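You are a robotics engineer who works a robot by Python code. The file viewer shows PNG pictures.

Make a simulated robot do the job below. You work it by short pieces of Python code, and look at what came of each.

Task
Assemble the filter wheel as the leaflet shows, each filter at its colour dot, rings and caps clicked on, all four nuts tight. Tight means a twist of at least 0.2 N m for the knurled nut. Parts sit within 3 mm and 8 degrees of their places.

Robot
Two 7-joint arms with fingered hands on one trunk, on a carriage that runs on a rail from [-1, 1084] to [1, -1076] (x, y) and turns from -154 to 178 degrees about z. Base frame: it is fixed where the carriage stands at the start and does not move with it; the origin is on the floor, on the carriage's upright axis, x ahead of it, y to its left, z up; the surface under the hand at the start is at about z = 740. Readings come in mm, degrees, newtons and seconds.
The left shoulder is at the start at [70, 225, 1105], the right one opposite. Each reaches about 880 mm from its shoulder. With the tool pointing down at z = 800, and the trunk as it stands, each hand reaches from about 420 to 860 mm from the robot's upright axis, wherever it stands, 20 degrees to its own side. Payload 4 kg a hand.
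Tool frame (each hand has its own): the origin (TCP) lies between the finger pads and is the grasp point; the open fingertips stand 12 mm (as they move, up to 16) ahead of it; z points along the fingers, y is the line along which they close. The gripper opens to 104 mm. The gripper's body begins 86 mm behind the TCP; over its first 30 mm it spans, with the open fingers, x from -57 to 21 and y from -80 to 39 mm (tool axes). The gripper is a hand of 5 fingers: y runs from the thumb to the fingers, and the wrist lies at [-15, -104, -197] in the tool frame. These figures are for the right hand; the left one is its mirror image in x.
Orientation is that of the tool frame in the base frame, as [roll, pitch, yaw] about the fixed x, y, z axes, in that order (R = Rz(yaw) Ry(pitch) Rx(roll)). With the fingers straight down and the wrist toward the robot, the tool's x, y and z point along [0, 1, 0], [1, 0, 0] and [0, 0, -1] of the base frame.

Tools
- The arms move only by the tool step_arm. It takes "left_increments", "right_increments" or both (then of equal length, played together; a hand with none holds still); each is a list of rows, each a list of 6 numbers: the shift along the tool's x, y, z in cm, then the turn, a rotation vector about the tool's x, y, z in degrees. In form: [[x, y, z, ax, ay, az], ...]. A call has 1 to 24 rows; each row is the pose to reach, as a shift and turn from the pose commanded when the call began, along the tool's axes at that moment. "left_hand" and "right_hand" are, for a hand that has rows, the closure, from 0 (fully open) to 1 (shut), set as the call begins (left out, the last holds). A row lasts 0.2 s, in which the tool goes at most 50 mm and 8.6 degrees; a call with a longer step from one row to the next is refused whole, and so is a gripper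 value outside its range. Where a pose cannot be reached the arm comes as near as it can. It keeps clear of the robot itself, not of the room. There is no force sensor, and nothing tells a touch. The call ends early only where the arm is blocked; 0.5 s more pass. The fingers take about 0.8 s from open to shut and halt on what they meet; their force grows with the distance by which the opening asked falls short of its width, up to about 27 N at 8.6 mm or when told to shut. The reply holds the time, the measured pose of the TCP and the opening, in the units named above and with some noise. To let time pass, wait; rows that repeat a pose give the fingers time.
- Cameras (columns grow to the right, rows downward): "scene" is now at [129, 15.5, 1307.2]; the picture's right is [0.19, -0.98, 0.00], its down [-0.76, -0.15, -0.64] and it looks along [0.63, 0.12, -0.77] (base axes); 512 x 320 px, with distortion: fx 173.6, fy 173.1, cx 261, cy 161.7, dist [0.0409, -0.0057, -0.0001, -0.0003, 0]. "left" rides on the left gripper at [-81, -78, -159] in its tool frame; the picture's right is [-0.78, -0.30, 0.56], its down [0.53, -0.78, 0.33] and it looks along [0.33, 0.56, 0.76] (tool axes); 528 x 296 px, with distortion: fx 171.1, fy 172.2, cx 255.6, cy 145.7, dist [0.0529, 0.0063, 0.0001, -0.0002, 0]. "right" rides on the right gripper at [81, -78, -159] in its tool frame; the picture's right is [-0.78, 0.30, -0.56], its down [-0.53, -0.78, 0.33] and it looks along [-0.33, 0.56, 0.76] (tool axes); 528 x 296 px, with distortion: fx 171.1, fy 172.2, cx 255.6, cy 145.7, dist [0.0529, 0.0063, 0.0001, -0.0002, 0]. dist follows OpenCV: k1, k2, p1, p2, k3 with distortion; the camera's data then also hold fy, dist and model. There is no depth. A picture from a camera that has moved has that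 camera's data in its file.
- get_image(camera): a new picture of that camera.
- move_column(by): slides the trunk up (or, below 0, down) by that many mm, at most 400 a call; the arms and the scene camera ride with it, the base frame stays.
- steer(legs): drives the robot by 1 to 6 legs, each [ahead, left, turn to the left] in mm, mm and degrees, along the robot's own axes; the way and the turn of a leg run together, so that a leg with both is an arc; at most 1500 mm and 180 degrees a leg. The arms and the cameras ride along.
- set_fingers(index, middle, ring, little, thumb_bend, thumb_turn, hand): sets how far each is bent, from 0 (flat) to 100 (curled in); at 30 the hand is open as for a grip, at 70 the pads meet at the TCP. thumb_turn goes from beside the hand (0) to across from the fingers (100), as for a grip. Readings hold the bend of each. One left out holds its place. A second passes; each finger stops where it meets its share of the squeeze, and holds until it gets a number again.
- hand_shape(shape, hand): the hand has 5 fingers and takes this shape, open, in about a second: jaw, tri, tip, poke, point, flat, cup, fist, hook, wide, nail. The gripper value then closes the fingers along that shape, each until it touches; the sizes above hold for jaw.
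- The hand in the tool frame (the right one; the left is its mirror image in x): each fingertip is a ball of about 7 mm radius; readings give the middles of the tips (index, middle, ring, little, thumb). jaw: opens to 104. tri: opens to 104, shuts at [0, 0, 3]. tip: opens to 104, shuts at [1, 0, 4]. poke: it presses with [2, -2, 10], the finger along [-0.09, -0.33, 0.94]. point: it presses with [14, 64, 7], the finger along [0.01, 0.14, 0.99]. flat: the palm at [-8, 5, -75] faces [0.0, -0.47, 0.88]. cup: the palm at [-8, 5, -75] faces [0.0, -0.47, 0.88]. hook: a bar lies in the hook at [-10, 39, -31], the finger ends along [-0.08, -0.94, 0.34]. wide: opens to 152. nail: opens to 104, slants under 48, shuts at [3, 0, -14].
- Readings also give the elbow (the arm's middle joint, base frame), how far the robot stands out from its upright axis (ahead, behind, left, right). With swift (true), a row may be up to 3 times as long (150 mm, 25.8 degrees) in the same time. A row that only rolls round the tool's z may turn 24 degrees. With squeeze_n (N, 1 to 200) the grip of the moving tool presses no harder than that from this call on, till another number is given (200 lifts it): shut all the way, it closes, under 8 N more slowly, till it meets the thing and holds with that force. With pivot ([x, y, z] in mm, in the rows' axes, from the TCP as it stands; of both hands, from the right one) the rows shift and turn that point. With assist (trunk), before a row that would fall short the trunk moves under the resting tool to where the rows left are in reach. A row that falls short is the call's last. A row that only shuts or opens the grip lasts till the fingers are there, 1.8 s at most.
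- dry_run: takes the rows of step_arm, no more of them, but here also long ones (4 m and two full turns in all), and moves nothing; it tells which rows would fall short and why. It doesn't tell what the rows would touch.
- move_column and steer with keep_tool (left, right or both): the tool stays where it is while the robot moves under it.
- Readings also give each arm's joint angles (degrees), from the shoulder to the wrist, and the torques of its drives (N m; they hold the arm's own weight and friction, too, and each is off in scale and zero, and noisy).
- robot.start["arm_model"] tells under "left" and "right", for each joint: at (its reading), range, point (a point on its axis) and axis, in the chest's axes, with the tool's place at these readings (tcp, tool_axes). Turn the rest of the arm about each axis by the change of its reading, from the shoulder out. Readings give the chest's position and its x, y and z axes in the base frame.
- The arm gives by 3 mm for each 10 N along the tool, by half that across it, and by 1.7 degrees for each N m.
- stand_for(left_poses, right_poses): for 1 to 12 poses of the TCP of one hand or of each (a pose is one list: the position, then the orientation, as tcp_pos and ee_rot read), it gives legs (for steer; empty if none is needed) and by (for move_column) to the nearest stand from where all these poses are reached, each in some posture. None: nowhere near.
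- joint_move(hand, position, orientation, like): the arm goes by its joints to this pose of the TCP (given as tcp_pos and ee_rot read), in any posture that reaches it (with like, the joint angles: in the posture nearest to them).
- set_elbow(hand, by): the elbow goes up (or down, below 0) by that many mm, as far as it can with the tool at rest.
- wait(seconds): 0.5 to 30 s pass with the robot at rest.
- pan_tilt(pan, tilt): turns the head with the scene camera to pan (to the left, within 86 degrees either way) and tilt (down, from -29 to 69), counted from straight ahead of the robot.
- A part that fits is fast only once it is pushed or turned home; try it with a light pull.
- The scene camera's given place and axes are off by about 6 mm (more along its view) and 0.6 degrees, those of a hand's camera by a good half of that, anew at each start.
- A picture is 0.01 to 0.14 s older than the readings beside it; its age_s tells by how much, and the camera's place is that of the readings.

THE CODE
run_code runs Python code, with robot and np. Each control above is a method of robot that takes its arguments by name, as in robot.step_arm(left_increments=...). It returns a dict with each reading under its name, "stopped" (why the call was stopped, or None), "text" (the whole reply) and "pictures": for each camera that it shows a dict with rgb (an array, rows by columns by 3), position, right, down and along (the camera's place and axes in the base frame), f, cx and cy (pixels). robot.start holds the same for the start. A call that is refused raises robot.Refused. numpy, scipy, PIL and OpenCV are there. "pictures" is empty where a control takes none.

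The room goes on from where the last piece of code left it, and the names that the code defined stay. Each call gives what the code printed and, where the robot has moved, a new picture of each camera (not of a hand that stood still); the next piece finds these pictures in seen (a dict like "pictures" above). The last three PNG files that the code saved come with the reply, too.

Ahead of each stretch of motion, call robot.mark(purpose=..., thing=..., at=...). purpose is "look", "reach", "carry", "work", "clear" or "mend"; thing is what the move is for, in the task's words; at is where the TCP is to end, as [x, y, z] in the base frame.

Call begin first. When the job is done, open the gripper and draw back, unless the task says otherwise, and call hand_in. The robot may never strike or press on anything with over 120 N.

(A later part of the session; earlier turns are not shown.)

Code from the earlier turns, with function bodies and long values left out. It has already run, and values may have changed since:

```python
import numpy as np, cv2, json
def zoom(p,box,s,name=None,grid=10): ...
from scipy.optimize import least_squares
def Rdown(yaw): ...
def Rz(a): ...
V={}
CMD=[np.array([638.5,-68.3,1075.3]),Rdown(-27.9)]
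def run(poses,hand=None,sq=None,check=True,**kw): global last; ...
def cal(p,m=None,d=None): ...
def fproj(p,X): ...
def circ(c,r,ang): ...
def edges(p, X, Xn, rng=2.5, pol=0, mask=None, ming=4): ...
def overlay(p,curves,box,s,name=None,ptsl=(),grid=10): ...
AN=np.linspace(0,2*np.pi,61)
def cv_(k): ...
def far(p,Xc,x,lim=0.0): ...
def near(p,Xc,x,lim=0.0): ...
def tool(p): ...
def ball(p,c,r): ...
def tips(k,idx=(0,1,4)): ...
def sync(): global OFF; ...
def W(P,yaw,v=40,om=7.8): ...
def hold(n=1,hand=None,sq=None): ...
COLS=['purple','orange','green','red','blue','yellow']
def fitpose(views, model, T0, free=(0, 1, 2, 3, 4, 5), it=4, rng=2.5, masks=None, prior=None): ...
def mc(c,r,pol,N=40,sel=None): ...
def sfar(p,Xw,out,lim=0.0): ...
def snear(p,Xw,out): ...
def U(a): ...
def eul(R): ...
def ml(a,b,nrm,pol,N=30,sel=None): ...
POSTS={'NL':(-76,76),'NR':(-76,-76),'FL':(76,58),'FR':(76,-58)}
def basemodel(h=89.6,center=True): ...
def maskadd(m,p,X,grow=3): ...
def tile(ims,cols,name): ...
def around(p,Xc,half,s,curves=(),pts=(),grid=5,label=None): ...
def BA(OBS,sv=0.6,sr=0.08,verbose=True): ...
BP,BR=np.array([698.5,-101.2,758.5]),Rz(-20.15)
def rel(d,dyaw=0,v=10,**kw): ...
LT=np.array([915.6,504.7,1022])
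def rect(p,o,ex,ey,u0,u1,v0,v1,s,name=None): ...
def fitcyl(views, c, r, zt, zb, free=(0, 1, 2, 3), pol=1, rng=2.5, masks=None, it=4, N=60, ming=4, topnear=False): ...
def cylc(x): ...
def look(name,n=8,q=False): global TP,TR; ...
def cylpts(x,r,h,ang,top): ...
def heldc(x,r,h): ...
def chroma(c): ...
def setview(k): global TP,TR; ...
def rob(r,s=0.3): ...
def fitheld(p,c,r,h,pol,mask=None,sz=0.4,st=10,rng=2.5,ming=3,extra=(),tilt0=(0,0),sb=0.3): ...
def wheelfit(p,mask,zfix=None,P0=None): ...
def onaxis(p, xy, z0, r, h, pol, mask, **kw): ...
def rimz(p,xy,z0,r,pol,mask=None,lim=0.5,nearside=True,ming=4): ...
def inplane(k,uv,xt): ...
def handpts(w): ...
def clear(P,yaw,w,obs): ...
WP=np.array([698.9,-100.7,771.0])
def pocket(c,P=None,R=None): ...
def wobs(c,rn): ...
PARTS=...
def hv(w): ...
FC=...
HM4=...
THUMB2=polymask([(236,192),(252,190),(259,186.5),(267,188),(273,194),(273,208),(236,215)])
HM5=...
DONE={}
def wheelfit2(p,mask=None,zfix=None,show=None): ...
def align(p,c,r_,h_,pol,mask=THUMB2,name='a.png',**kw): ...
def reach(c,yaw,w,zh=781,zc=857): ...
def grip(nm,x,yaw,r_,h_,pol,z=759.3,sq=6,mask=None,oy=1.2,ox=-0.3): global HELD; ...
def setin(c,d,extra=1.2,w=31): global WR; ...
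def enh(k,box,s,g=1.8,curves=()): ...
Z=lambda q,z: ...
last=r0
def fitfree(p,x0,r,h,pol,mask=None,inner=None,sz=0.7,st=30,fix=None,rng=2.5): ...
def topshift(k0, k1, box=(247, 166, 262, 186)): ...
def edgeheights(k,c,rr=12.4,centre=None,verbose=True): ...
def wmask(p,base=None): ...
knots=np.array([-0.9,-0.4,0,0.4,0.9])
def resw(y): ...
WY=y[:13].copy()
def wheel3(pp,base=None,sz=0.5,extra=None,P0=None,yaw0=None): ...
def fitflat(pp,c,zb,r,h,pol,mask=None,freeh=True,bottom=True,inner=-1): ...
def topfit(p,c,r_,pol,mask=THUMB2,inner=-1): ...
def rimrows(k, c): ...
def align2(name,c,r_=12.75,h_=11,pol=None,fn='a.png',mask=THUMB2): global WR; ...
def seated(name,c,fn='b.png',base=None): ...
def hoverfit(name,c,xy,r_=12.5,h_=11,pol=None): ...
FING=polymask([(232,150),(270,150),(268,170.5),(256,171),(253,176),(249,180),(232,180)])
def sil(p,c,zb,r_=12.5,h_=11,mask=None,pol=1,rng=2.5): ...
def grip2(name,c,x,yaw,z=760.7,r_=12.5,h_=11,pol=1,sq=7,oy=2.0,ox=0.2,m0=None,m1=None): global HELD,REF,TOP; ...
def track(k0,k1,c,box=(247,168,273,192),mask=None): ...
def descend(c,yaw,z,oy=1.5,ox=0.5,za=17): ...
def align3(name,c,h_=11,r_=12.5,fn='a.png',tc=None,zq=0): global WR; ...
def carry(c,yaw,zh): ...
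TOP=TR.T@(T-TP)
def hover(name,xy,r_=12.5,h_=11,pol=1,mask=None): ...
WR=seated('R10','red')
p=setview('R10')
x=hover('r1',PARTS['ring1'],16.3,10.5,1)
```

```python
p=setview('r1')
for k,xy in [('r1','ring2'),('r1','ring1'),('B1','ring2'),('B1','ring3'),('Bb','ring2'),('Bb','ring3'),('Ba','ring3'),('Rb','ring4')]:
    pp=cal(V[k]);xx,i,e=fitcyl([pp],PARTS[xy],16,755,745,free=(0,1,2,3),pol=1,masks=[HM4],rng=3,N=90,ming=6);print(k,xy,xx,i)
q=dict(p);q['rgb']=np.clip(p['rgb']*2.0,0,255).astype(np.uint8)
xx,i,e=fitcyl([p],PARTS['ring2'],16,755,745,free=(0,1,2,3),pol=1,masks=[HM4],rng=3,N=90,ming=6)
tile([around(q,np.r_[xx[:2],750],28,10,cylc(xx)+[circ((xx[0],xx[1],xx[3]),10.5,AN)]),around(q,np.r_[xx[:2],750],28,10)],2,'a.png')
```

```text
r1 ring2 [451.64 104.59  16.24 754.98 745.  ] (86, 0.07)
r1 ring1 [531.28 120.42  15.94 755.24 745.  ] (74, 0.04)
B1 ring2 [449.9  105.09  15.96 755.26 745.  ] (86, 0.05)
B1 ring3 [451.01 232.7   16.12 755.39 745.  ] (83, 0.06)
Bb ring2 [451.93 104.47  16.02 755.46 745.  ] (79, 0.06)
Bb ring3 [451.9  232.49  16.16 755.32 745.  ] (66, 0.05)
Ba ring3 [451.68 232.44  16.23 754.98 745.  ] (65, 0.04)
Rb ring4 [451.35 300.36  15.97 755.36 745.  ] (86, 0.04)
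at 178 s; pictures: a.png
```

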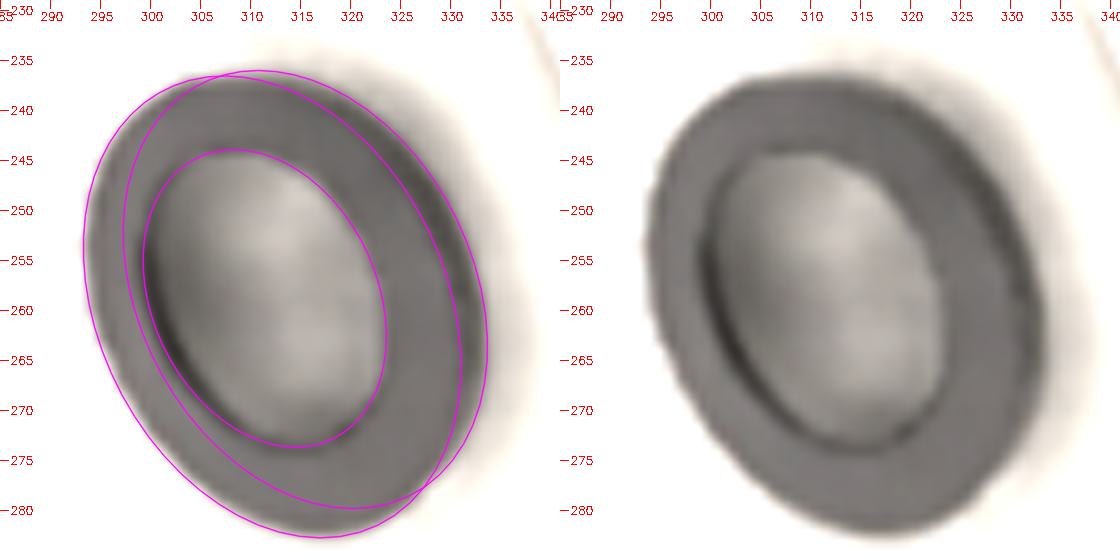

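```python
r=grip2('r1','ring',x,0,z=759.8,r_=16,h_=10.2,pol=1,oy=1.5)
```

```text
t 179.2 tcp [529.7 121.5 758.8] yaw -0.0 rot [179.7, 0.0, 90.0] cmd [529.26 121.31 759.3 ] w 41.7  
before [532.7  122.24  16.19 755.2  745.  ] (67, 0.06) [0.05 1.83 3.45]
t 180.3 tcp [529.7 121.6 758.9] yaw -0.0 rot [179.8, 0.0, 90.0] cmd [529.26 121.31 759.3 ] w 27.4  
[[-8.1, 20.0, 3.4], [9.0, 19.1, 4.1], [25.2, -6.3, -58.3], [36.0, -7.8, -63.9], [-0.9, -22.4, 2.6]]
r1b true [530.79 122.31 758.76] yaw -0.08 tilt [ 0.28 -0.03] true-cmd [ 1.53  1.   -0.54] dz 0.32
z 758.6389501681484 758.7632889453369 fit [531.56 122.71  16.22 755.2  745.  ] (35, 0.03) top in tool [0.4  0.75 3.57]
at 180 s; pictures: scene, left, c.png
```

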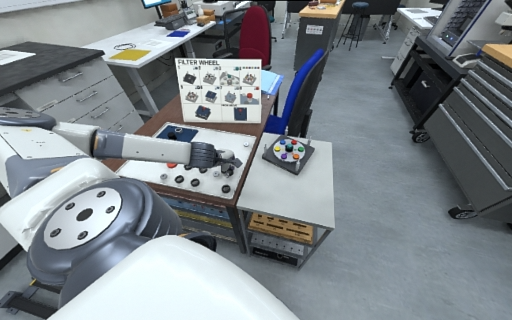

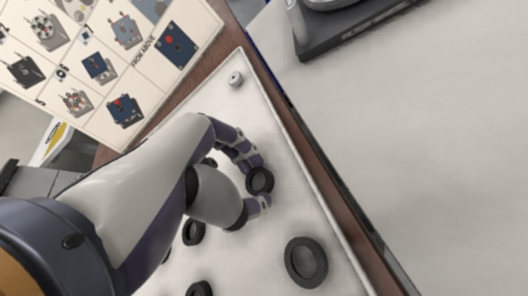

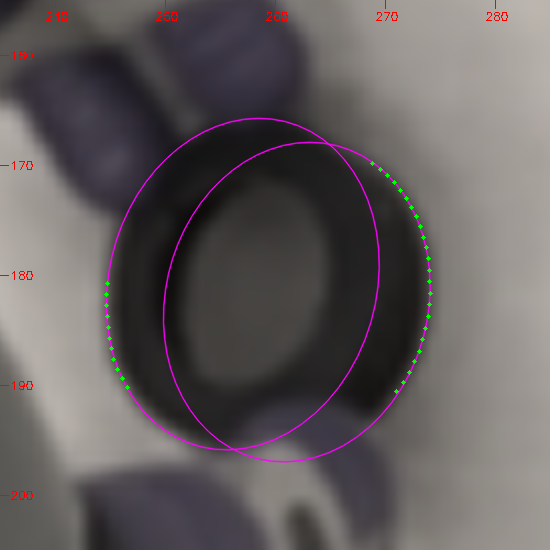

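```python
q=pocket('green')
OFF=np.array([0.2,-0.4,0])
robot.mark(purpose='carry',thing='ring for the green filter',at=[q[0],q[1],785])
carry(q,6,795)
p=look('r1c',12)
P,R,i2,e2=wheel3(p);print(P,eul(R)[2],i2)
T=TP+TR@TOP;q=pocket('green',P,R);print(q-T)
tile([enh('r1c',(234,156,288,208),10,1.8,[circ(T,16,AN),circ(T-[0,0,10.2],16,AN),circ(T,10.5,AN),circ(q+[0,0,7.3],12.5,AN)]),enh('r1c',(234,156,288,208),10,1.8)],2,'a.png')
```

```text
t 183.7 tcp [ 708.8 -152.8  794. ] yaw 6.0 rot [-179.8, -0.1, 96.0] cmd [ 709.43 -151.71  795.  ] w 26.4  
r1c true [ 708.46 -153.43  794.05] yaw 6.06 tilt [-0.13  0.21] true-cmd [-0.98 -1.72 -0.95] dz -0.12
[ 698.96 -100.46  770.41] 162.5675489271747 (92, 0.088)
[  1.16   1.53 -20.08]
at 184 s; pictures: scene, left, a.png
```

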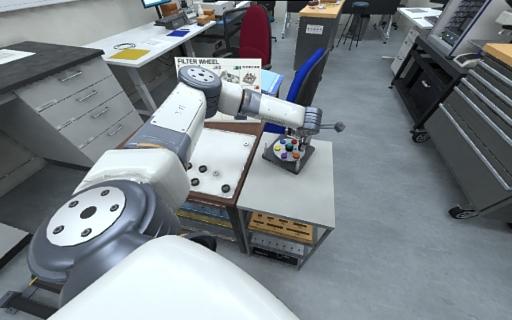

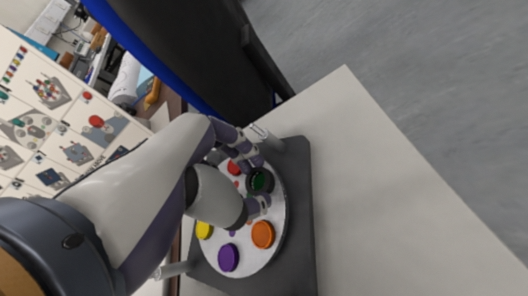

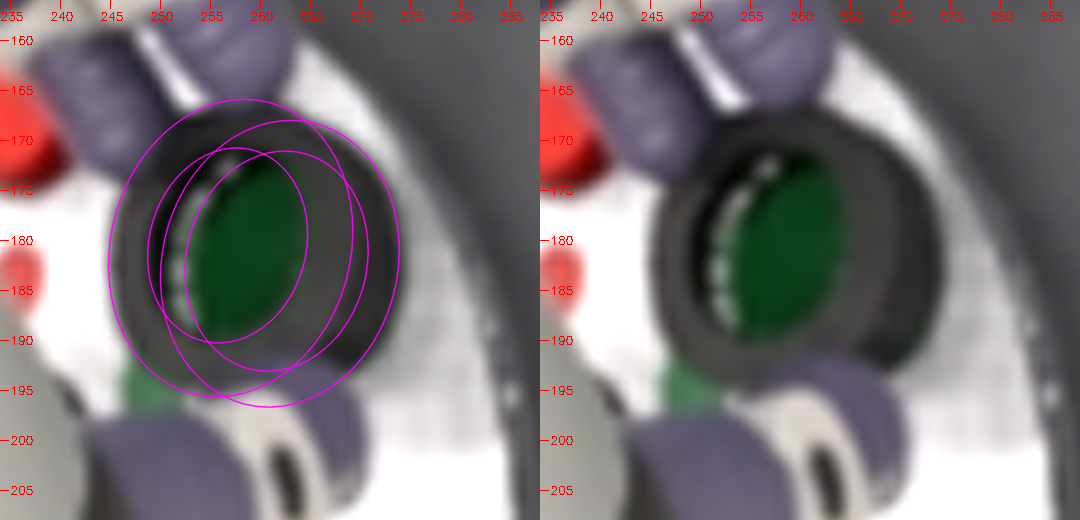

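```python
RH=10.2
def ringfit(p,T,mask=None,freez=False):
    mask=(THUMB2|FING) if mask is None else mask
    x=np.r_[T,0.];ang=np.linspace(0,2*np.pi,120,endpoint=False)
    for k in range(3):
        dv=x[:2]-p['position'][:2];L=np.linalg.norm(dv);dv/=L;co=np.cos(ang)*dv[0]+np.sin(ang)*dv[1];data=[]
        for dz,selm in ((0,co>-0.05),(-RH,co<-0.25)):
            cc=(x[0],x[1],x[2]+dz);e,n,ok=edges(p,circ(cc,16,ang),circ(cc,17,ang),2 if k<1 else 1.25,1,mask,8);ok&=selm
            if ok.any():data.append((dz,e[ok],n[ok],ang[ok]))
        rs=lambda y:np.concatenate([((fproj(p,circ((y[0],y[1],T[2]+dz),16+y[2],a))-e)*n).sum(1) for dz,e,n,a in data])
        s=least_squares(lambda y:np.r_[rob(rs(y)),y[2]/0.3*0.5],np.r_[x[:2],x[3]]).x;x[:2]=s[:2];x[3]=s[2]
    return x[:3],(sum(len(d_[1]) for d_ in data),round(float(np.median(np.abs(rs(s)))),2),round(x[3],2)),[d_[1] for d_ in data]
def alignr(name,c,new=True,fn='a.png'):
    global WR,LT
    p=look(name,12) if new else setview(name)
    T0=TP+TR@TOP;T,i,e=ringfit(p,T0);LT=T
    mk=maskadd(np.zeros_like(HM5),p,np.r_[circ(T,16,AN),circ(T-[0,0,RH],16,AN)],2)
    P,R,i2,e2=wheel3(p,extra=mk);WR=R;q=pocket(c,P,R);d=q-(T-[0,0,RH])
    print('in-hand shift',TR.T@(T-T0),i,'wheel',P,'%.2f'%eul(R)[2],i2,'\n pocket-bottom',d,'in tool',TR.T@d)
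    qq=dict(p);qq['rgb']=np.clip(p['rgb']*1.6,0,255).astype(np.uint8)
    tile([overlay(qq,[circ(T,16,AN),circ(T-[0,0,RH],16,AN),circ(q+[0,0,7.3],12.5,AN)],(234,156,288,208),10,None,e,5),enh(name,(234,156,288,208),10,1.8)],2,fn);return d
d=alignr('r1c','green',new=False)
```

```text
in-hand shift [-0.01 -1.09  0.  ] (45, 0.08, np.float64(0.34)) wheel [ 698.97 -100.51  770.44] 162.54 (89, 0.078) 
 pocket-bottom [ 2.23  1.61 -9.84] in tool [1.32 2.41 9.84]
at 184 s; pictures: a.png
```

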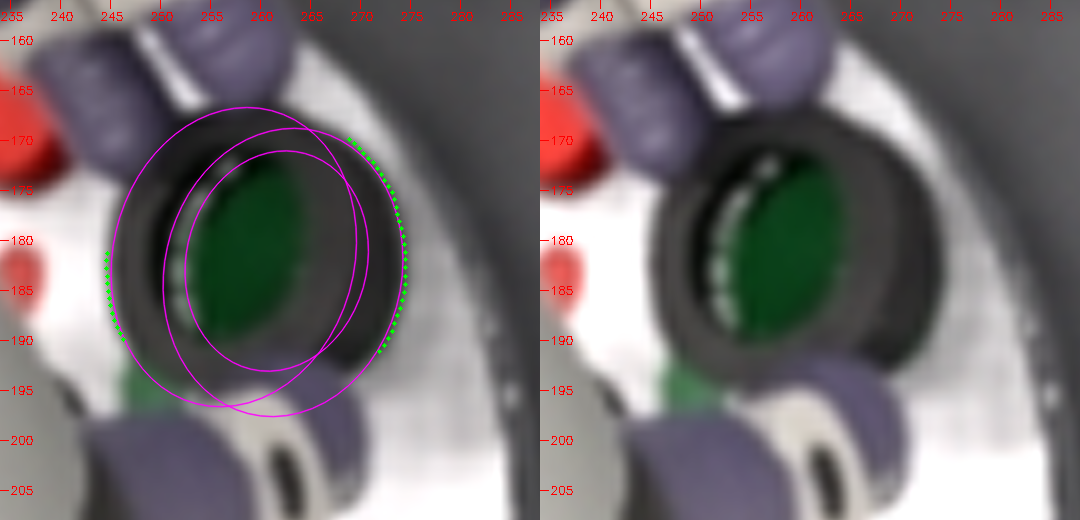

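```python
def polymask(*polys):
    m_=np.zeros((296,528),np.uint8)
    for pl in polys:cv2.fillPoly(m_,[np.array(pl,np.int32)],1)
    return m_>0
RM=polymask([(230,150),(265,150),(264,165),(262,168),(254,169),(250,173),(246,177),(230,177)],[(251,194),(255,191),(263,190),(270,192),(273,200),(273,215),(230,215),(230,195),(249,195)])
RA=10.5
def ringfit(p,T,c=None,mask=None,fz=False):
    mask=RM if mask is None else mask
    x=np.r_[T,0.,0.];ang=np.linspace(0,2*np.pi,120,endpoint=False)
    for k in range(3):
        dv=x[:2]-p['position'][:2];L=np.linalg.norm(dv);dv/=L;co=np.cos(ang)*dv[0]+np.sin(ang)*dv[1];data=[]
        for dz,r_,selm,pl,mg in ((0,16,co>-0.05,1,8),(-RH,16,co<-0.2,1,8),(0,RA,co<0.0,-1 if c is None else chroma(FC[c]),2.5)):
            cc=(x[0],x[1],x[2]+dz);e,n,ok=edges(p,circ(cc,r_,ang),circ(cc,r_+1,ang),2 if k<1 else 1.25,pl,mask if r_>12 else None,mg);ok&=selm
            if ok.any():data.append((dz,r_,e[ok],n[ok],ang[ok]))
        rs=lambda y:np.concatenate([((fproj(p,circ((y[0],y[1],T[2]+dz),r_+(y[2] if r_>12 else y[3]),a))-e)*n).sum(1) for dz,r_,e,n,a in data])
        s=least_squares(lambda y:np.r_[rob(rs(y)),y[2]/0.3*0.5,y[3]/0.3*0.5],np.r_[x[:2],x[3:5]]).x;x[:2]=s[:2];x[3:5]=s[2:4]
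    return x[:3],([len(d_[2]) for d_ in data],round(float(np.median(np.abs(rs(s)))),2),np.round(x[3:5],2).tolist()),[d_[2] for d_ in data]
def alignr(name,c,new=True,fn='a.png'):
    global WR,LT,LP
    p=look(name,12) if new else setview(name)
    T0=TP+TR@TOP;T,i,e=ringfit(p,T0,c);LT=T
    mk=maskadd(np.zeros_like(HM5),p,np.r_[circ(T,16,AN),circ(T-[0,0,RH],16,AN)],2)
    P,R,i2,e2=wheel3(p,extra=mk);WR=R;LP=P;q=pocket(c,P,R);d=q-(T-[0,0,RH])
    print('in-hand shift',TR.T@(T-T0),i,'wheel',P,'%.2f'%eul(R)[2],i2,'\n pocket-bottom',d,'in tool',TR.T@d)
    qq=dict(p);qq['rgb']=np.clip(p['rgb']*1.6,0,255).astype(np.uint8)
    tile([overlay(qq,[circ(T,16,AN),circ(T-[0,0,RH],16,AN),circ(q+[0,0,7.3],12.5,AN)],(234,156,288,208),10,None,e,5),enh(name,(234,156,288,208),10,1.8)],2,fn);return d
p=setview('r1b');T,i,e=ringfit(p,TP+TR@TOP);print('on tray',TR.T@(T-TP),i);TOP=TR.T@(T-TP)
d=alignr('r1c','green',new=False)
```

```text
on tray [0.32 0.8  3.57] ([26, 34, 60], 0.06, [0.17, -0.08])
in-hand shift [ 0.07 -0.15  0.  ] ([23, 36, 57], 0.15, [0.31, -0.54]) wheel [ 698.97 -100.51  770.44] 162.54 (89, 0.078) 
 pocket-bottom [ 1.24  1.5  -9.84] in tool [1.32 1.41 9.84]
at 184 s; pictures: a.png
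```

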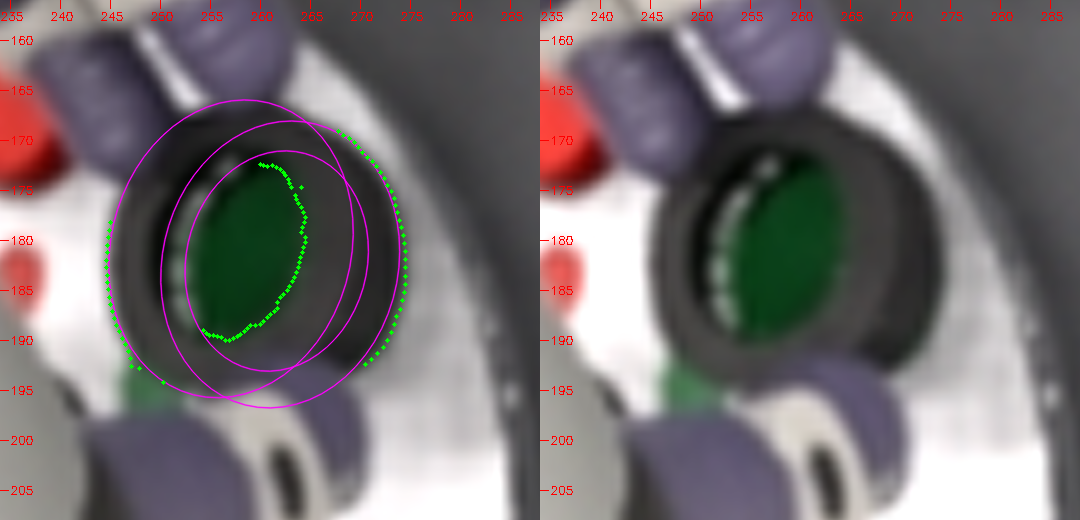

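```python
s=CMD[0].copy();R_=CMD[1];dd=np.r_[d[:2]*0.85,0]
run([(s+dd+[0,0,-0.5],R_),(s+dd+[0,0,-1.5],R_)])
d=alignr('r1d','green')
```

```text
t 184.5 tcp [ 709.9 -151.   793.9] yaw 6.0 rot [-179.8, -0.1, 96.0] cmd [ 710.49 -150.43  793.5 ] w 26.6  
r1d true [ 710.78 -150.86  793.61] yaw 5.93 tilt [-0.12  0.19] true-cmd [ 0.29 -0.43  0.11] dz 0.67
in-hand shift [ 0.08  0.18 -0.  ] ([21, 18, 59], 0.15, [0.2, -0.31]) wheel [700.39 -98.92 770.67] 162.29 (95, 0.071) 
 pocket-bottom [-0.2   0.42 -9.17] in tool [ 0.41 -0.14  9.18]
at 185 s; pictures: scene, a.png
```

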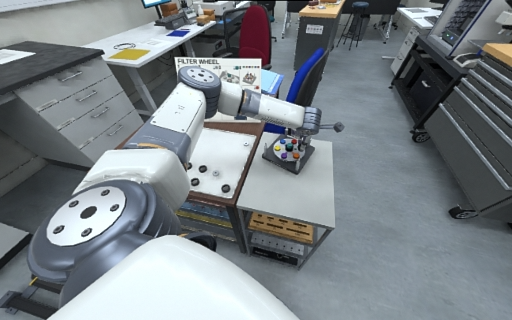

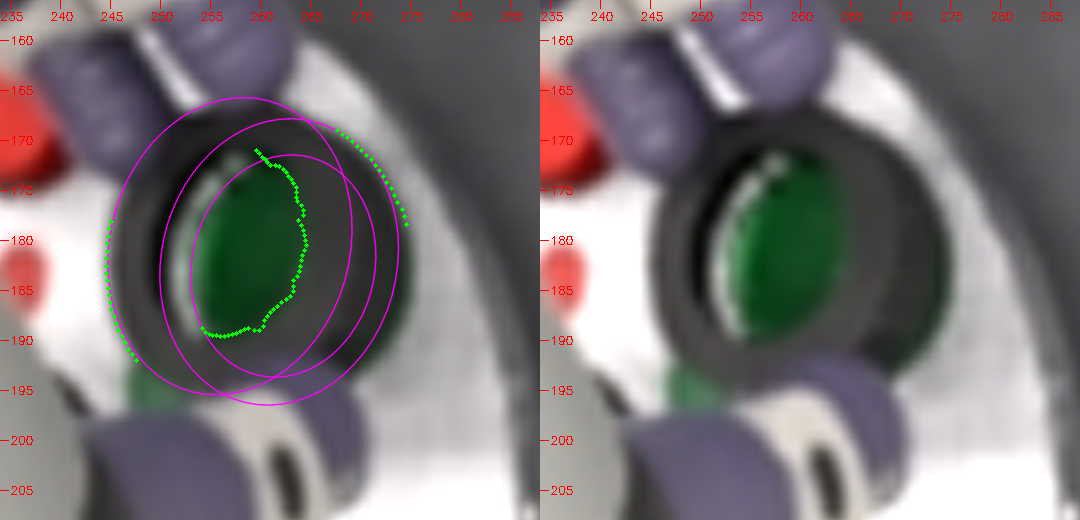

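```python
s=CMD[0].copy();R_=CMD[1];dd=np.r_[d[:2]*0.5,0]
run([(s+dd+[0,0,-1.7*k],R_) for k in (1,2,3)])
d=alignr('r1e','green')
```

```text
t 185.5 tcp [ 710.6 -150.1  787.3] yaw 6.0 rot [-179.8, -0.1, 96.0] cmd [ 710.39 -150.22  788.4 ] w 26.0  
r1e true [ 710.34 -150.51  787.49] yaw 5.99 tilt [-0.03  0.11] true-cmd [-0.05 -0.29 -0.91] dz -0.44
in-hand shift [0.12 0.18 0.  ] ([24, 35, 60], 0.11, [0.13, -0.21]) wheel [699.92 -99.04 770.42] 162.47 (86, 0.119) 
 pocket-bottom [-0.08 -0.05 -3.3 ] in tool [-0.05 -0.08  3.3 ]
at 185 s; pictures: scene, left, a.png
```

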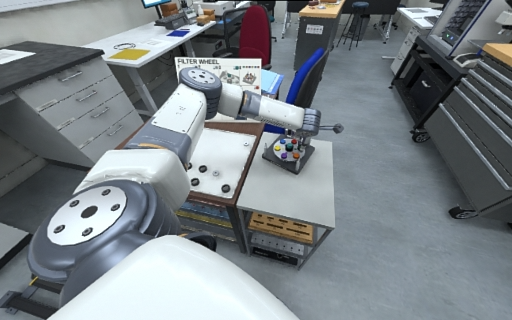

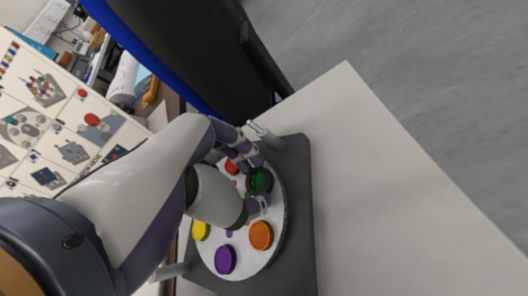

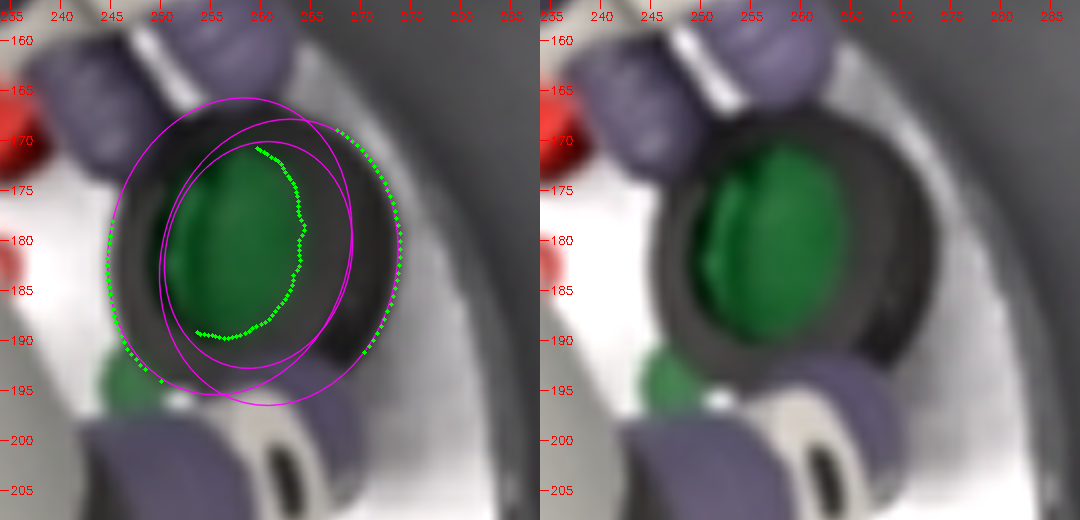

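```python
s=CMD[0].copy();R_=CMD[1]
run([(s+[0,0,-1.7*k],R_) for k in (1,2,3)])
d=alignr('r1f','green')
```

```text
t 186.3 tcp [ 711.2 -150.4  784.6] yaw 6.0 rot [-179.9, -0.1, 96.0] cmd [ 710.39 -150.22  783.3 ] w 26.0  
r1f true [ 710.83 -151.74  784.84] yaw 5.95 tilt [0.13 0.22] true-cmd [ 0.45 -1.52  1.54] dz -0.56
in-hand shift [0.53 0.57 0.  ] ([21, 35, 60], 0.08, [0.18, -0.21]) wheel [ 699.78 -100.5   770.54] 163.27 (88, 0.084) 
 pocket-bottom [-0.35 -0.57 -0.53] in tool [-0.53 -0.41  0.53]
at 186 s; pictures: scene, a.png
```

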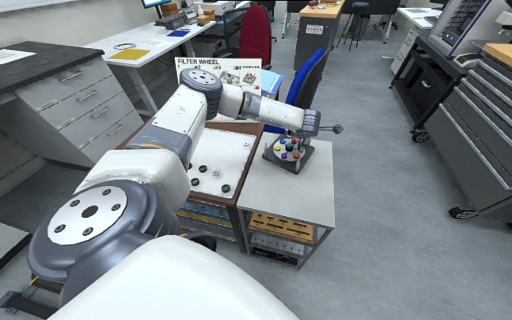

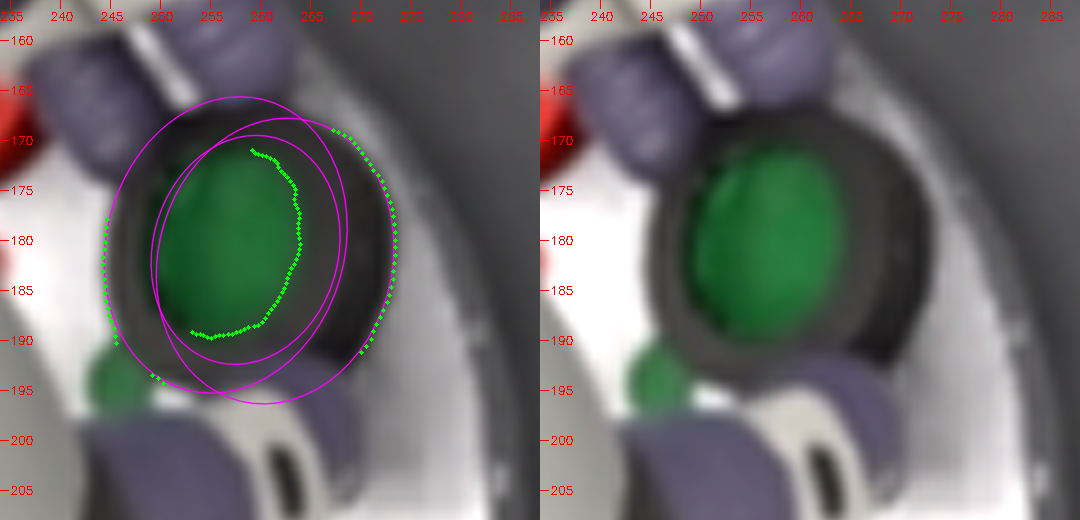

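```python
q=pocket('green',LP,WR);RING=q.copy()
robot.mark(purpose='work',thing='ring over the green filter: press home',at=[q[0],q[1],793])
s=CMD[0].copy();R_=CMD[1]
sh=R_@[-0.3,-1.5,0]
run([(s+[0,0,2],R_),(s+[0,0,4],R_),(s+sh*0.5+[0,0,10],R_),(s+sh+[0,0,15],R_)],hand=hv(36),sq=200)
def ringh(name,c,new=True,mask=None,fn='b.png',quiet=False):
    global WR,LP
    p=look(name,12) if new else setview(name)
    mask=RM2 if mask is None else mask
    q=pocket(c);mk=maskadd(np.zeros_like(HM5),p,np.r_[circ(q,16,AN),circ(q+[0,0,11],16,AN)],2)
    P,R,i2,e2=wheel3(p,extra=mk);WR=R;LP=P;q=pocket(c,P,R)
    T,i,e=ringfit(p,q+[0,0,RH],c,mask)
    v=T-p['position'];o=p['position'];t=((q[:2]-o[:2])@v[:2])/(v[:2]@v[:2]);Q=o+t*v
    print(c,'ring lift %.2f'%(Q[2]-q[2]-RH),'sideways %.2f'%np.linalg.norm(Q[:2]-q[:2]),i,'wheel',P,'%.2f'%eul(R)[2],i2)
    u=np.round(fproj(p,q+[0,0,5])[0]).astype(int);box=(u[0]-27,u[1]-27,u[0]+27,u[1]+27)
    qq=dict(p);qq['rgb']=np.clip(p['rgb']*1.6,0,255).astype(np.uint8)
    if fn:tile([overlay(qq,[circ(q+[0,0,RH],16,AN),circ(q,16,AN),circ(q+[0,0,RH],RA,AN)],box,10,None,e,5),enh(name,box,10,1.8)],2,fn)
    return Q[2]-q[2]-RH
RM2=polymask([(230,150),(265,150),(264,165),(262,168),(254,169),(250,173),(246,177),(230,177)],[(251,196),(255,193),(263,192),(270,194),(273,202),(273,215),(230,215),(230,197),(249,197)])
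ringh('r1g','green')
```

```text
t 187.6 tcp [ 709.  -151.4  797.5] yaw 6.0 rot [-179.8, -0.1, 96.0] cmd [ 708.93 -150.68  798.3 ] w 36.2  
r1g true [ 709.97 -150.29  797.25] yaw 5.95 tilt [-0.04  0.28] true-cmd [ 1.05  0.39 -1.05] dz 0.57
green ring lift -5.01 sideways 2.95 ([42, 43, 60], 0.06, [0.18, 0.01]) wheel [700.72 -99.14 770.54] 168.35 (80, 0.079)
at 188 s; pictures: scene, left, b.png
```

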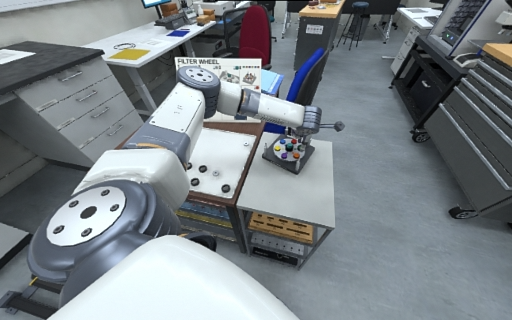

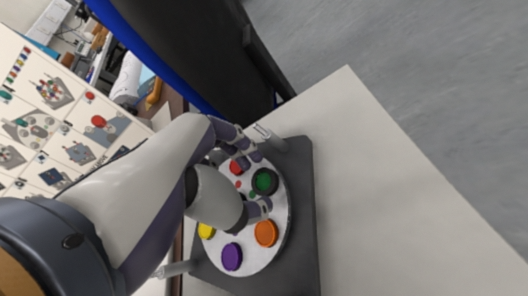

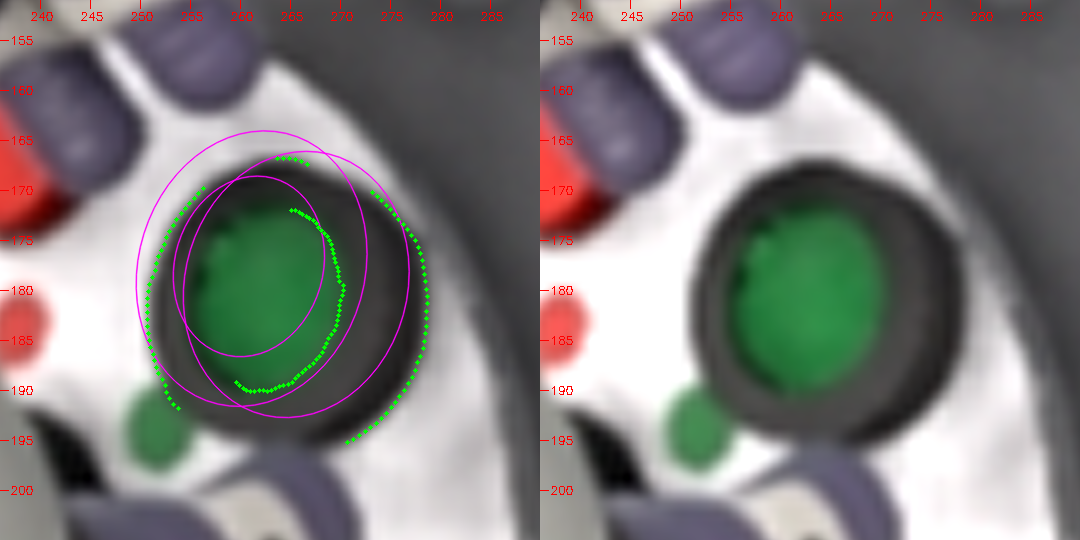

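```python
WR=Rz(162.6)
p=setview('r1g')
def showmask(k,m_,box=(170,100,330,296),s=4):
    im=V[k]['rgb'].copy();ed=cv2.dilate(m_.astype(np.uint8),np.ones((2,2)))>m_;im[ed]=(255,0,255);return zoom(im,box,s,None,10)
tile([showmask('r1g',HM5),showmask('r1f',HM5)],2,'a.png')
print(WY,knots)
```

```text
[13.54 13.27 13.82 13.2  12.01 70.31 70.54 70.34 70.07 70.05 52.2  27.75  4.85] [-0.9 -0.4  0.   0.4  0.9]
at 188 s; pictures: a.png
```

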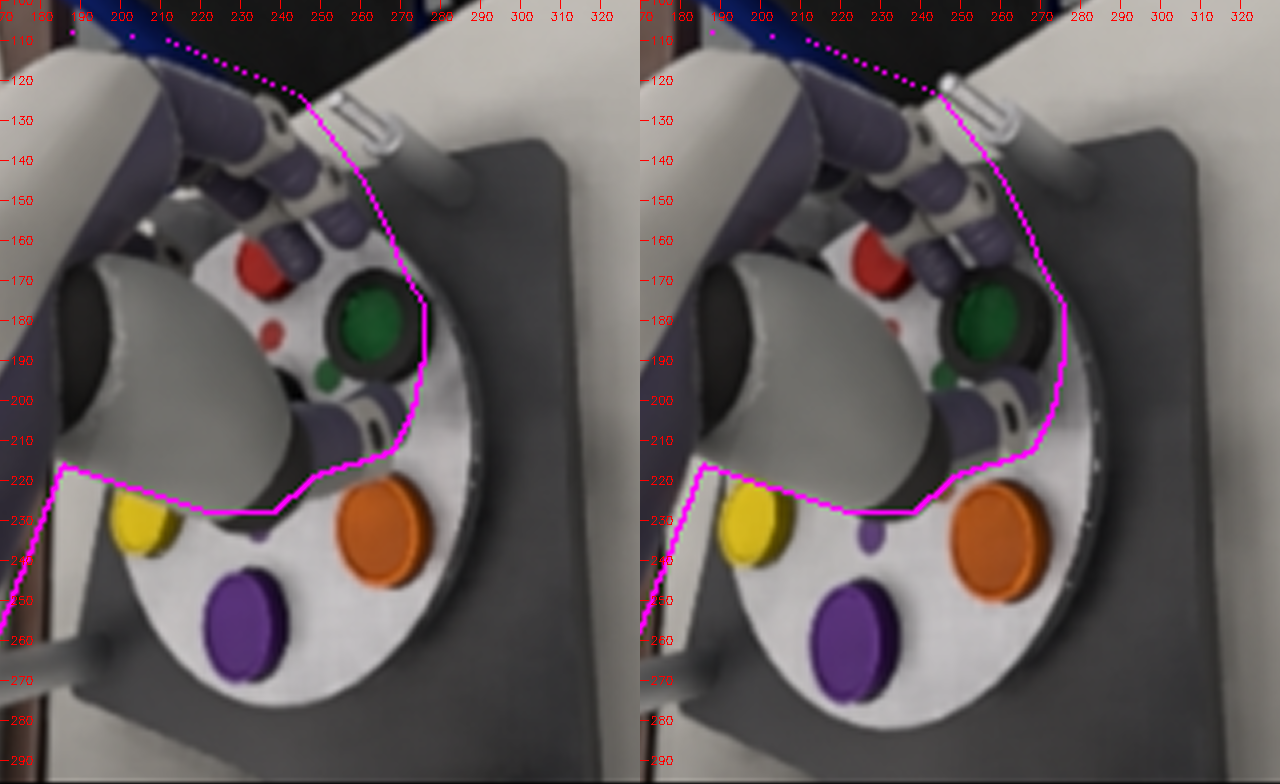

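```python
HMO=polymask([(0,0),(150,90),(215,108),(247,122),(262,142),(266,162),(255,172),(243,175),(225,160),(215,165),(235,180),(245,196),(262,192),(274,198),(274,216),(252,226),(240,235),(222,235),(186,218),(150,296),(0,296)])
def wheel4(pp,hand=None,extra=None,sz=0.5,sy=1.5,skip=()):
    hand=HMO if hand is None else hand
    if extra is not None:hand=hand|extra
    mko=wmask(pp,hand);m2=maskadd(hand,pp,np.r_[circ(WP,17.3,AN),circ(WP+[0,0,16],17.3,AN),circ(WP+[0,0,28],11,AN)],1)
    for n,ab in POSTS.items():
        q=BP+BR@np.r_[ab,0];m2=maskadd(m2,pp,np.r_[circ(q,7,AN),circ(q+[0,0,48],7,AN),circ(q+[0,0,70],3,AN)],2)
    y0=eul(WR)[2];ps=np.r_[WP,y0];im=pp['rgb'].astype(float)
    for it in range(4):
        R=Rz(ps[3]);P=ps[:3];dat=[]
        for t,cs,N in (('p',[WY[10]*U(60*i) for i in range(6)],48),('d',[WY[11]*U(60*i) for i in range(6)],24),('o',[np.zeros(3)],160)):
            for i,cc in enumerate(cs):
                if t=='p' and COLS[i] in skip:continue
                ring=t=='p' and DONE[COLS[i]][0]>14
                a=np.linspace(0,2*np.pi,N,endpoint=False);u=np.c_[np.cos(a),np.sin(a),0*a];r0={'p':13.3,'d':4.85,'o':70.2}[t]
                dv=(cc+r0*u)@R.T+P-pp['position'];co=((-dv[:,:2]/dv[:,2:3])*(u@R.T)[:,:2]).sum(1)
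                rr=np.full(N,16.2) if ring else np.interp(co,knots,WY[0:5]) if t=='p' else np.interp(co,knots,WY[5:10]) if t=='o' else np.full(N,4.85)
                L=cc+rr[:,None]*u
                e,n,ok=edges(pp,L@R.T+P,(L+u)@R.T+P,2.5 if it<1 else 1.25,{'p':1,'o':-1,'d':1}[t],mko if t=='o' else m2,6)
                ei=np.clip(np.round(e+2*n).astype(int),0,[527,295]);out=im[ei[:,1],ei[:,0]];ei=np.clip(np.round(e-1.5*n).astype(int),0,[527,295]);ins=im[ei[:,1],ei[:,0]]
                if t=='p':ok&=(co<-0.25*np.abs(co).max())&(np.ptp(out,axis=1)<25)&(out.mean(1)>90)
                if t=='d':
                    ch=-chroma(FC[COLS[i]]);ch=ch/np.linalg.norm(ch);ok&=(ins@ch>15)&(np.abs(out@ch)<15)&(out.mean(1)>100)
                    if ok.sum()<10:continue
                if ok.any():dat.append((L[ok],e[ok],n[ok],t))
        L=np.concatenate([d[0] for d in dat]);e=np.concatenate([d[1] for d in dat]);n=np.concatenate([d[2] for d in dat])
        rs=lambda q:((fproj(pp,L@Rz(q[3]).T+q[:3])-e)*n).sum(1)
        ps=least_squares(lambda q:np.r_[rob(rs(q),0.25),(q[2]-WP[2])/sz*0.8,(q[3]-y0)/sy*0.5],ps).x
    return ps[:3],Rz(ps[3]),({t:sum(len(d[0]) for d in dat if d[3]==t) for t in 'pdo'},round(float(np.median(np.abs(rs(ps)))),3)),e
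for k in ['r1c','r1d','r1e','r1f','r1g','R10','B10']:
    p=setview(k);q=pocket('green');mk=maskadd(np.zeros_like(HM5),p,np.r_[circ(q,16,AN),circ(q+[0,0,18],16,AN)],2) if k[0]=='r' else None
    P,R,i,e=wheel4(p,extra=mk);print(k,P,'%.2f'%eul(R)[2],i,wheel3(p)[0])
    if k=='r1g':overlay(p,[],(170,130,330,296),6,'a.png',[e])
def alignr(name,c,new=True,fn='a.png'):
    global WR,LT,LP
    p=look(name,12) if new else setview(name)
    T0=TP+TR@TOP;T,i,e=ringfit(p,T0,c);LT=T
    mk=maskadd(np.zeros_like(HM5),p,np.r_[circ(T,16,AN),circ(T-[0,0,RH],16,AN)],2)
    P,R,i2,e2=wheel4(p,extra=mk,skip=[c]);WR=R;LP=P;q=pocket(c,P,R);d=q-(T-[0,0,RH])
    print('in-hand shift',TR.T@(T-T0),i,'wheel',P,'%.2f'%eul(R)[2],i2,'\n pocket-bottom',d,'in tool',TR.T@d)
    qq=dict(p);qq['rgb']=np.clip(p['rgb']*1.6,0,255).astype(np.uint8)
    tile([overlay(qq,[circ(T,16,AN),circ(T-[0,0,RH],16,AN),circ(q+[0,0,7.3],12.5,AN)],(234,156,288,208),10,None,e,5),enh(name,(234,156,288,208),10,1.8)],2,fn);return d
def ringh(name,c,new=True,mask=None,fn='b.png',hand=None):
    global WR,LP,LQ
    p=look(name,12) if new else setview(name)
    mask=RM2 if mask is None else mask
    q=pocket(c);mk=maskadd(np.zeros_like(HM5),p,np.r_[circ(q,16,AN),circ(q+[0,0,11],16,AN)],1)
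    P,R,i2,e2=wheel4(p,hand=hand,extra=mk,skip=[c]);WR=R;LP=P;q=pocket(c,P,R);LQ=q
    T,i,e=ringfit(p,q+[0,0,RH],c,mask)
    v=T-p['position'];o=p['position'];t=((q[:2]-o[:2])@v[:2])/(v[:2]@v[:2]);Q=o+t*v
    print(c,'ring lift %.2f'%(Q[2]-q[2]-RH),'sideways %.2f'%np.linalg.norm(Q[:2]-q[:2]),i,'wheel',P,'%.2f'%eul(R)[2],i2)
    u=np.round(fproj(p,q+[0,0,5])[0]).astype(int);box=(u[0]-27,u[1]-27,u[0]+27,u[1]+27)
    qq=dict(p);qq['rgb']=np.clip(p['rgb']*1.6,0,255).astype(np.uint8)
    if fn:tile([overlay(qq,[circ(q+[0,0,RH],16,AN),circ(q,16,AN),circ(q+[0,0,RH],RA,AN)],box,10,None,e,5),enh(name,box,10,1.8)],2,fn)
    return Q[2]-q[2]-RH
ringh('r1f','green',False,RM,None)
ringh('r1g','green',False)
```

```text
r1c [ 698.89 -100.41  770.26] 162.90 ({'p': 47, 'd': 0, 'o': 72}, 0.116) [ 698.96 -100.46  770.41]
r1d [700.39 -99.05 770.77] 162.75 ({'p': 48, 'd': 0, 'o': 71}, 0.079) [700.39 -98.92 770.67]
r1e [699.87 -99.03 770.32] 162.86 ({'p': 49, 'd': 0, 'o': 68}, 0.104) [699.9  -98.98 770.38]
r1f [ 699.75 -100.5   770.49] 163.63 ({'p': 51, 'd': 0, 'o': 70}, 0.082) [ 699.77 -100.44  770.5 ]
r1g [700.7  -99.2  770.55] 163.52 ({'p': 46, 'd': 12, 'o': 73}, 0.078) [700.72 -99.1  770.54]
R10 [ 698.78 -100.12  771.  ] 162.34 ({'p': 73, 'd': 125, 'o': 87}, 0.25) [ 698.77 -100.1   771.08]
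B10 [ 699.07 -100.79  771.6 ] 162.55 ({'p': 90, 'd': 109, 'o': 105}, 0.279) [ 699.12 -100.78  771.68]
green ring lift 1.14 sideways 0.22 ([21, 35, 60], 0.08, [0.25, -0.18]) wheel [ 699.74 -100.45  770.45] 163.65 ({'p': 51, 'd': 0, 'o': 75}, 0.094)
green ring lift 0.28 sideways 0.30 ([42, 43, 60], 0.06, [0.18, 0.01]) wheel [700.69 -99.16 770.53] 163.55 ({'p': 46, 'd': 11, 'o': 77}, 0.083)
at 188 s; pictures: a.png, b.png
```

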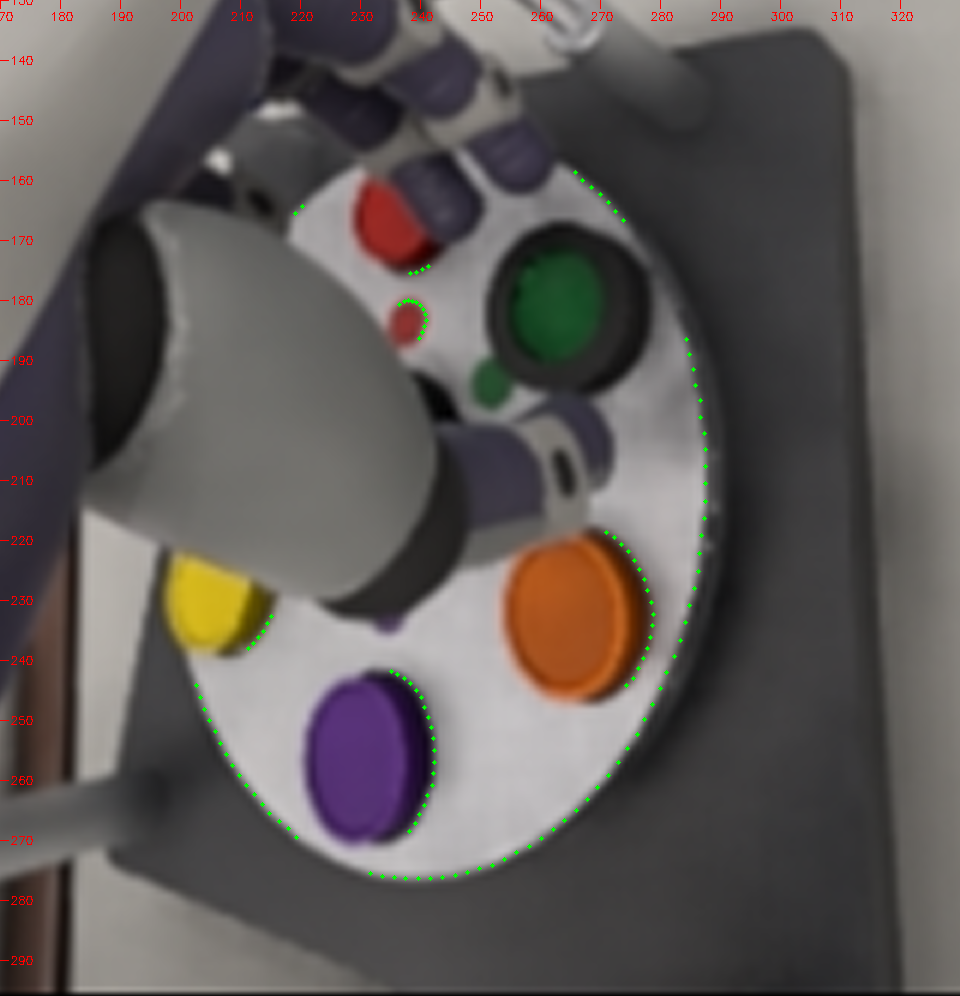

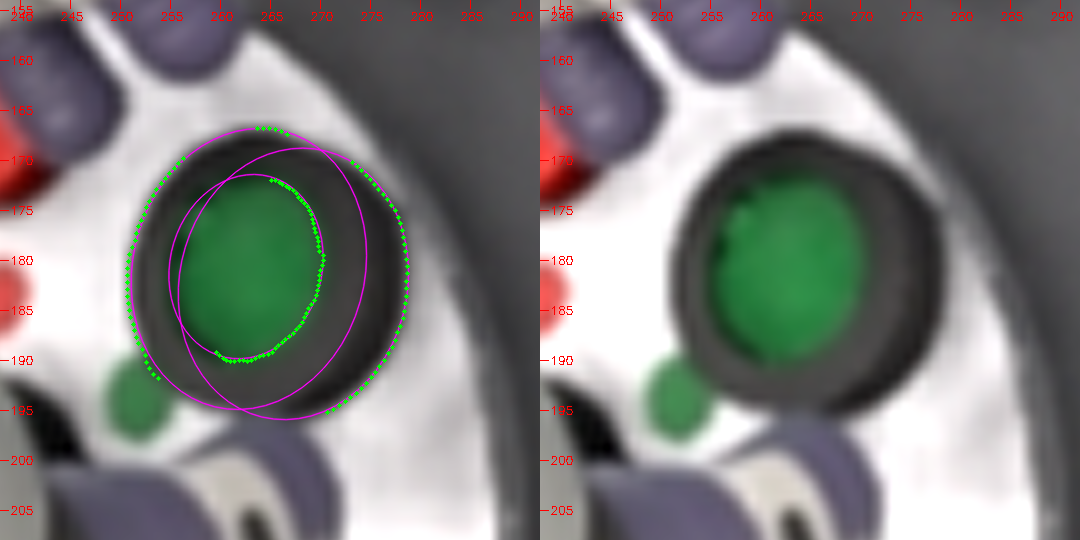

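```python
p=setview('r1g');print(TR.T@(LQ-TP))
e_=TR@np.r_[(TR.T@(LQ-TP))[:2]-[0.75,2.3],0];s=CMD[0]+np.r_[e_[:2],0];R_=CMD[1]
Zs=lambda z:(np.r_[s[:2],z],R_)
run([Zs(798.3),Zs(798),Zs(796),Zs(793.5),Zs(791),Zs(788.5)],hand=1.0,sq=200)
print(last['left_fingertips'])
p=look('r1h',12)
tile([enh('r1h',(230,150,290,210),9,1.8),enh('r1g',(230,150,290,210),9,1.8)],2,'a.png')
```

```text
[-0.06  2.98 26.73]
t 189.4 tcp [ 709.3 -152.8  794.1] yaw 5.8 rot [-179.9, 0.1, 95.8] cmd [ 709.69 -151.41  788.5 ] w 0.0  
[[-8.3, 2.8, 4.9], [9.4, 2.9, 3.2], [24.4, -7.5, -55.5], [37.1, -8.0, -61.5], [-0.1, -8.0, 3.9]]
r1h true [ 709.4  -154.27  794.  ] yaw 5.84 tilt [-0.02 -0.14] true-cmd [-0.29 -2.86  5.5 ] dz 0.24
at 189 s; pictures: scene, left, a.png
```

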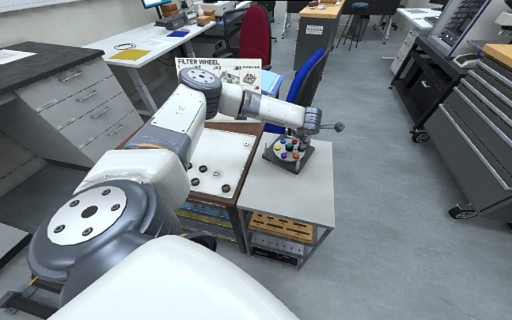

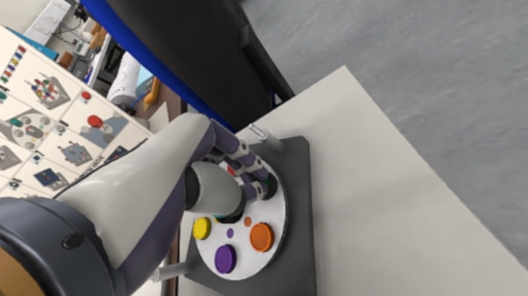

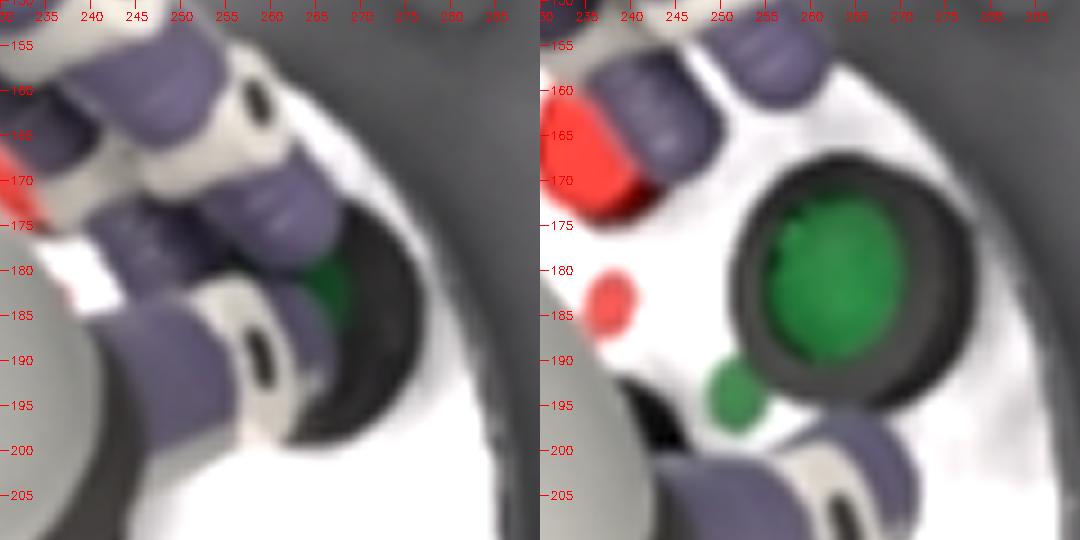

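```python
HMS=polymask([(0,0),(150,90),(215,108),(247,128),(262,158),(269,174),(269,181),(268,196),(262,202),(248,208),(238,222),(222,222),(186,212),(150,296),(0,296)])
ringh('r1h','green',False,HMS,'b.png',HMS);print(TR.T@(LQ-TP))
s=CMD[0].copy();R_=CMD[1]
run([(s+[0,0.5,-2.2],R_),(s+[0,1,-4.4],R_)])
print(last['left_fingertips'])
ringh('r1i','green',True,HMS,'c.png',HMS);print(TR.T@(LQ-TP))
```

```text
green ring lift -0.83 sideways 0.05 ([51, 19], 0.1, [-0.22, 0.12]) wheel [ 698.87 -100.87  771.14] 160.28 ({'p': 51, 'd': 44, 'o': 73}, 0.29)
[ 2.21 -0.99 22.86]
t 190.3 tcp [ 710.  -153.5  793.1] yaw 6.0 rot [179.6, 0.4, 96.0] cmd [ 709.69 -150.41  784.1 ] w 0.0  
[[-8.2, -0.4, 3.0], [9.5, -0.7, 2.7], [25.3, -5.1, -63.5], [35.5, -6.7, -68.9], [-0.6, -2.1, 0.9]]
r1i true [ 709.92 -152.96  792.7 ] yaw 5.87 tilt [ 0.47 -0.26] true-cmd [ 0.23 -2.55  8.6 ] dz 0.92
green ring lift 0.47 sideways 0.65 ([47, 25], 0.09, [-0.09, 0.06]) wheel [699.27 -99.4  771.08] 160.77 ({'p': 51, 'd': 44, 'o': 61}, 0.233)
[ 2.48 -0.82 21.61]
at 190 s; pictures: scene, b.png, c.png
```

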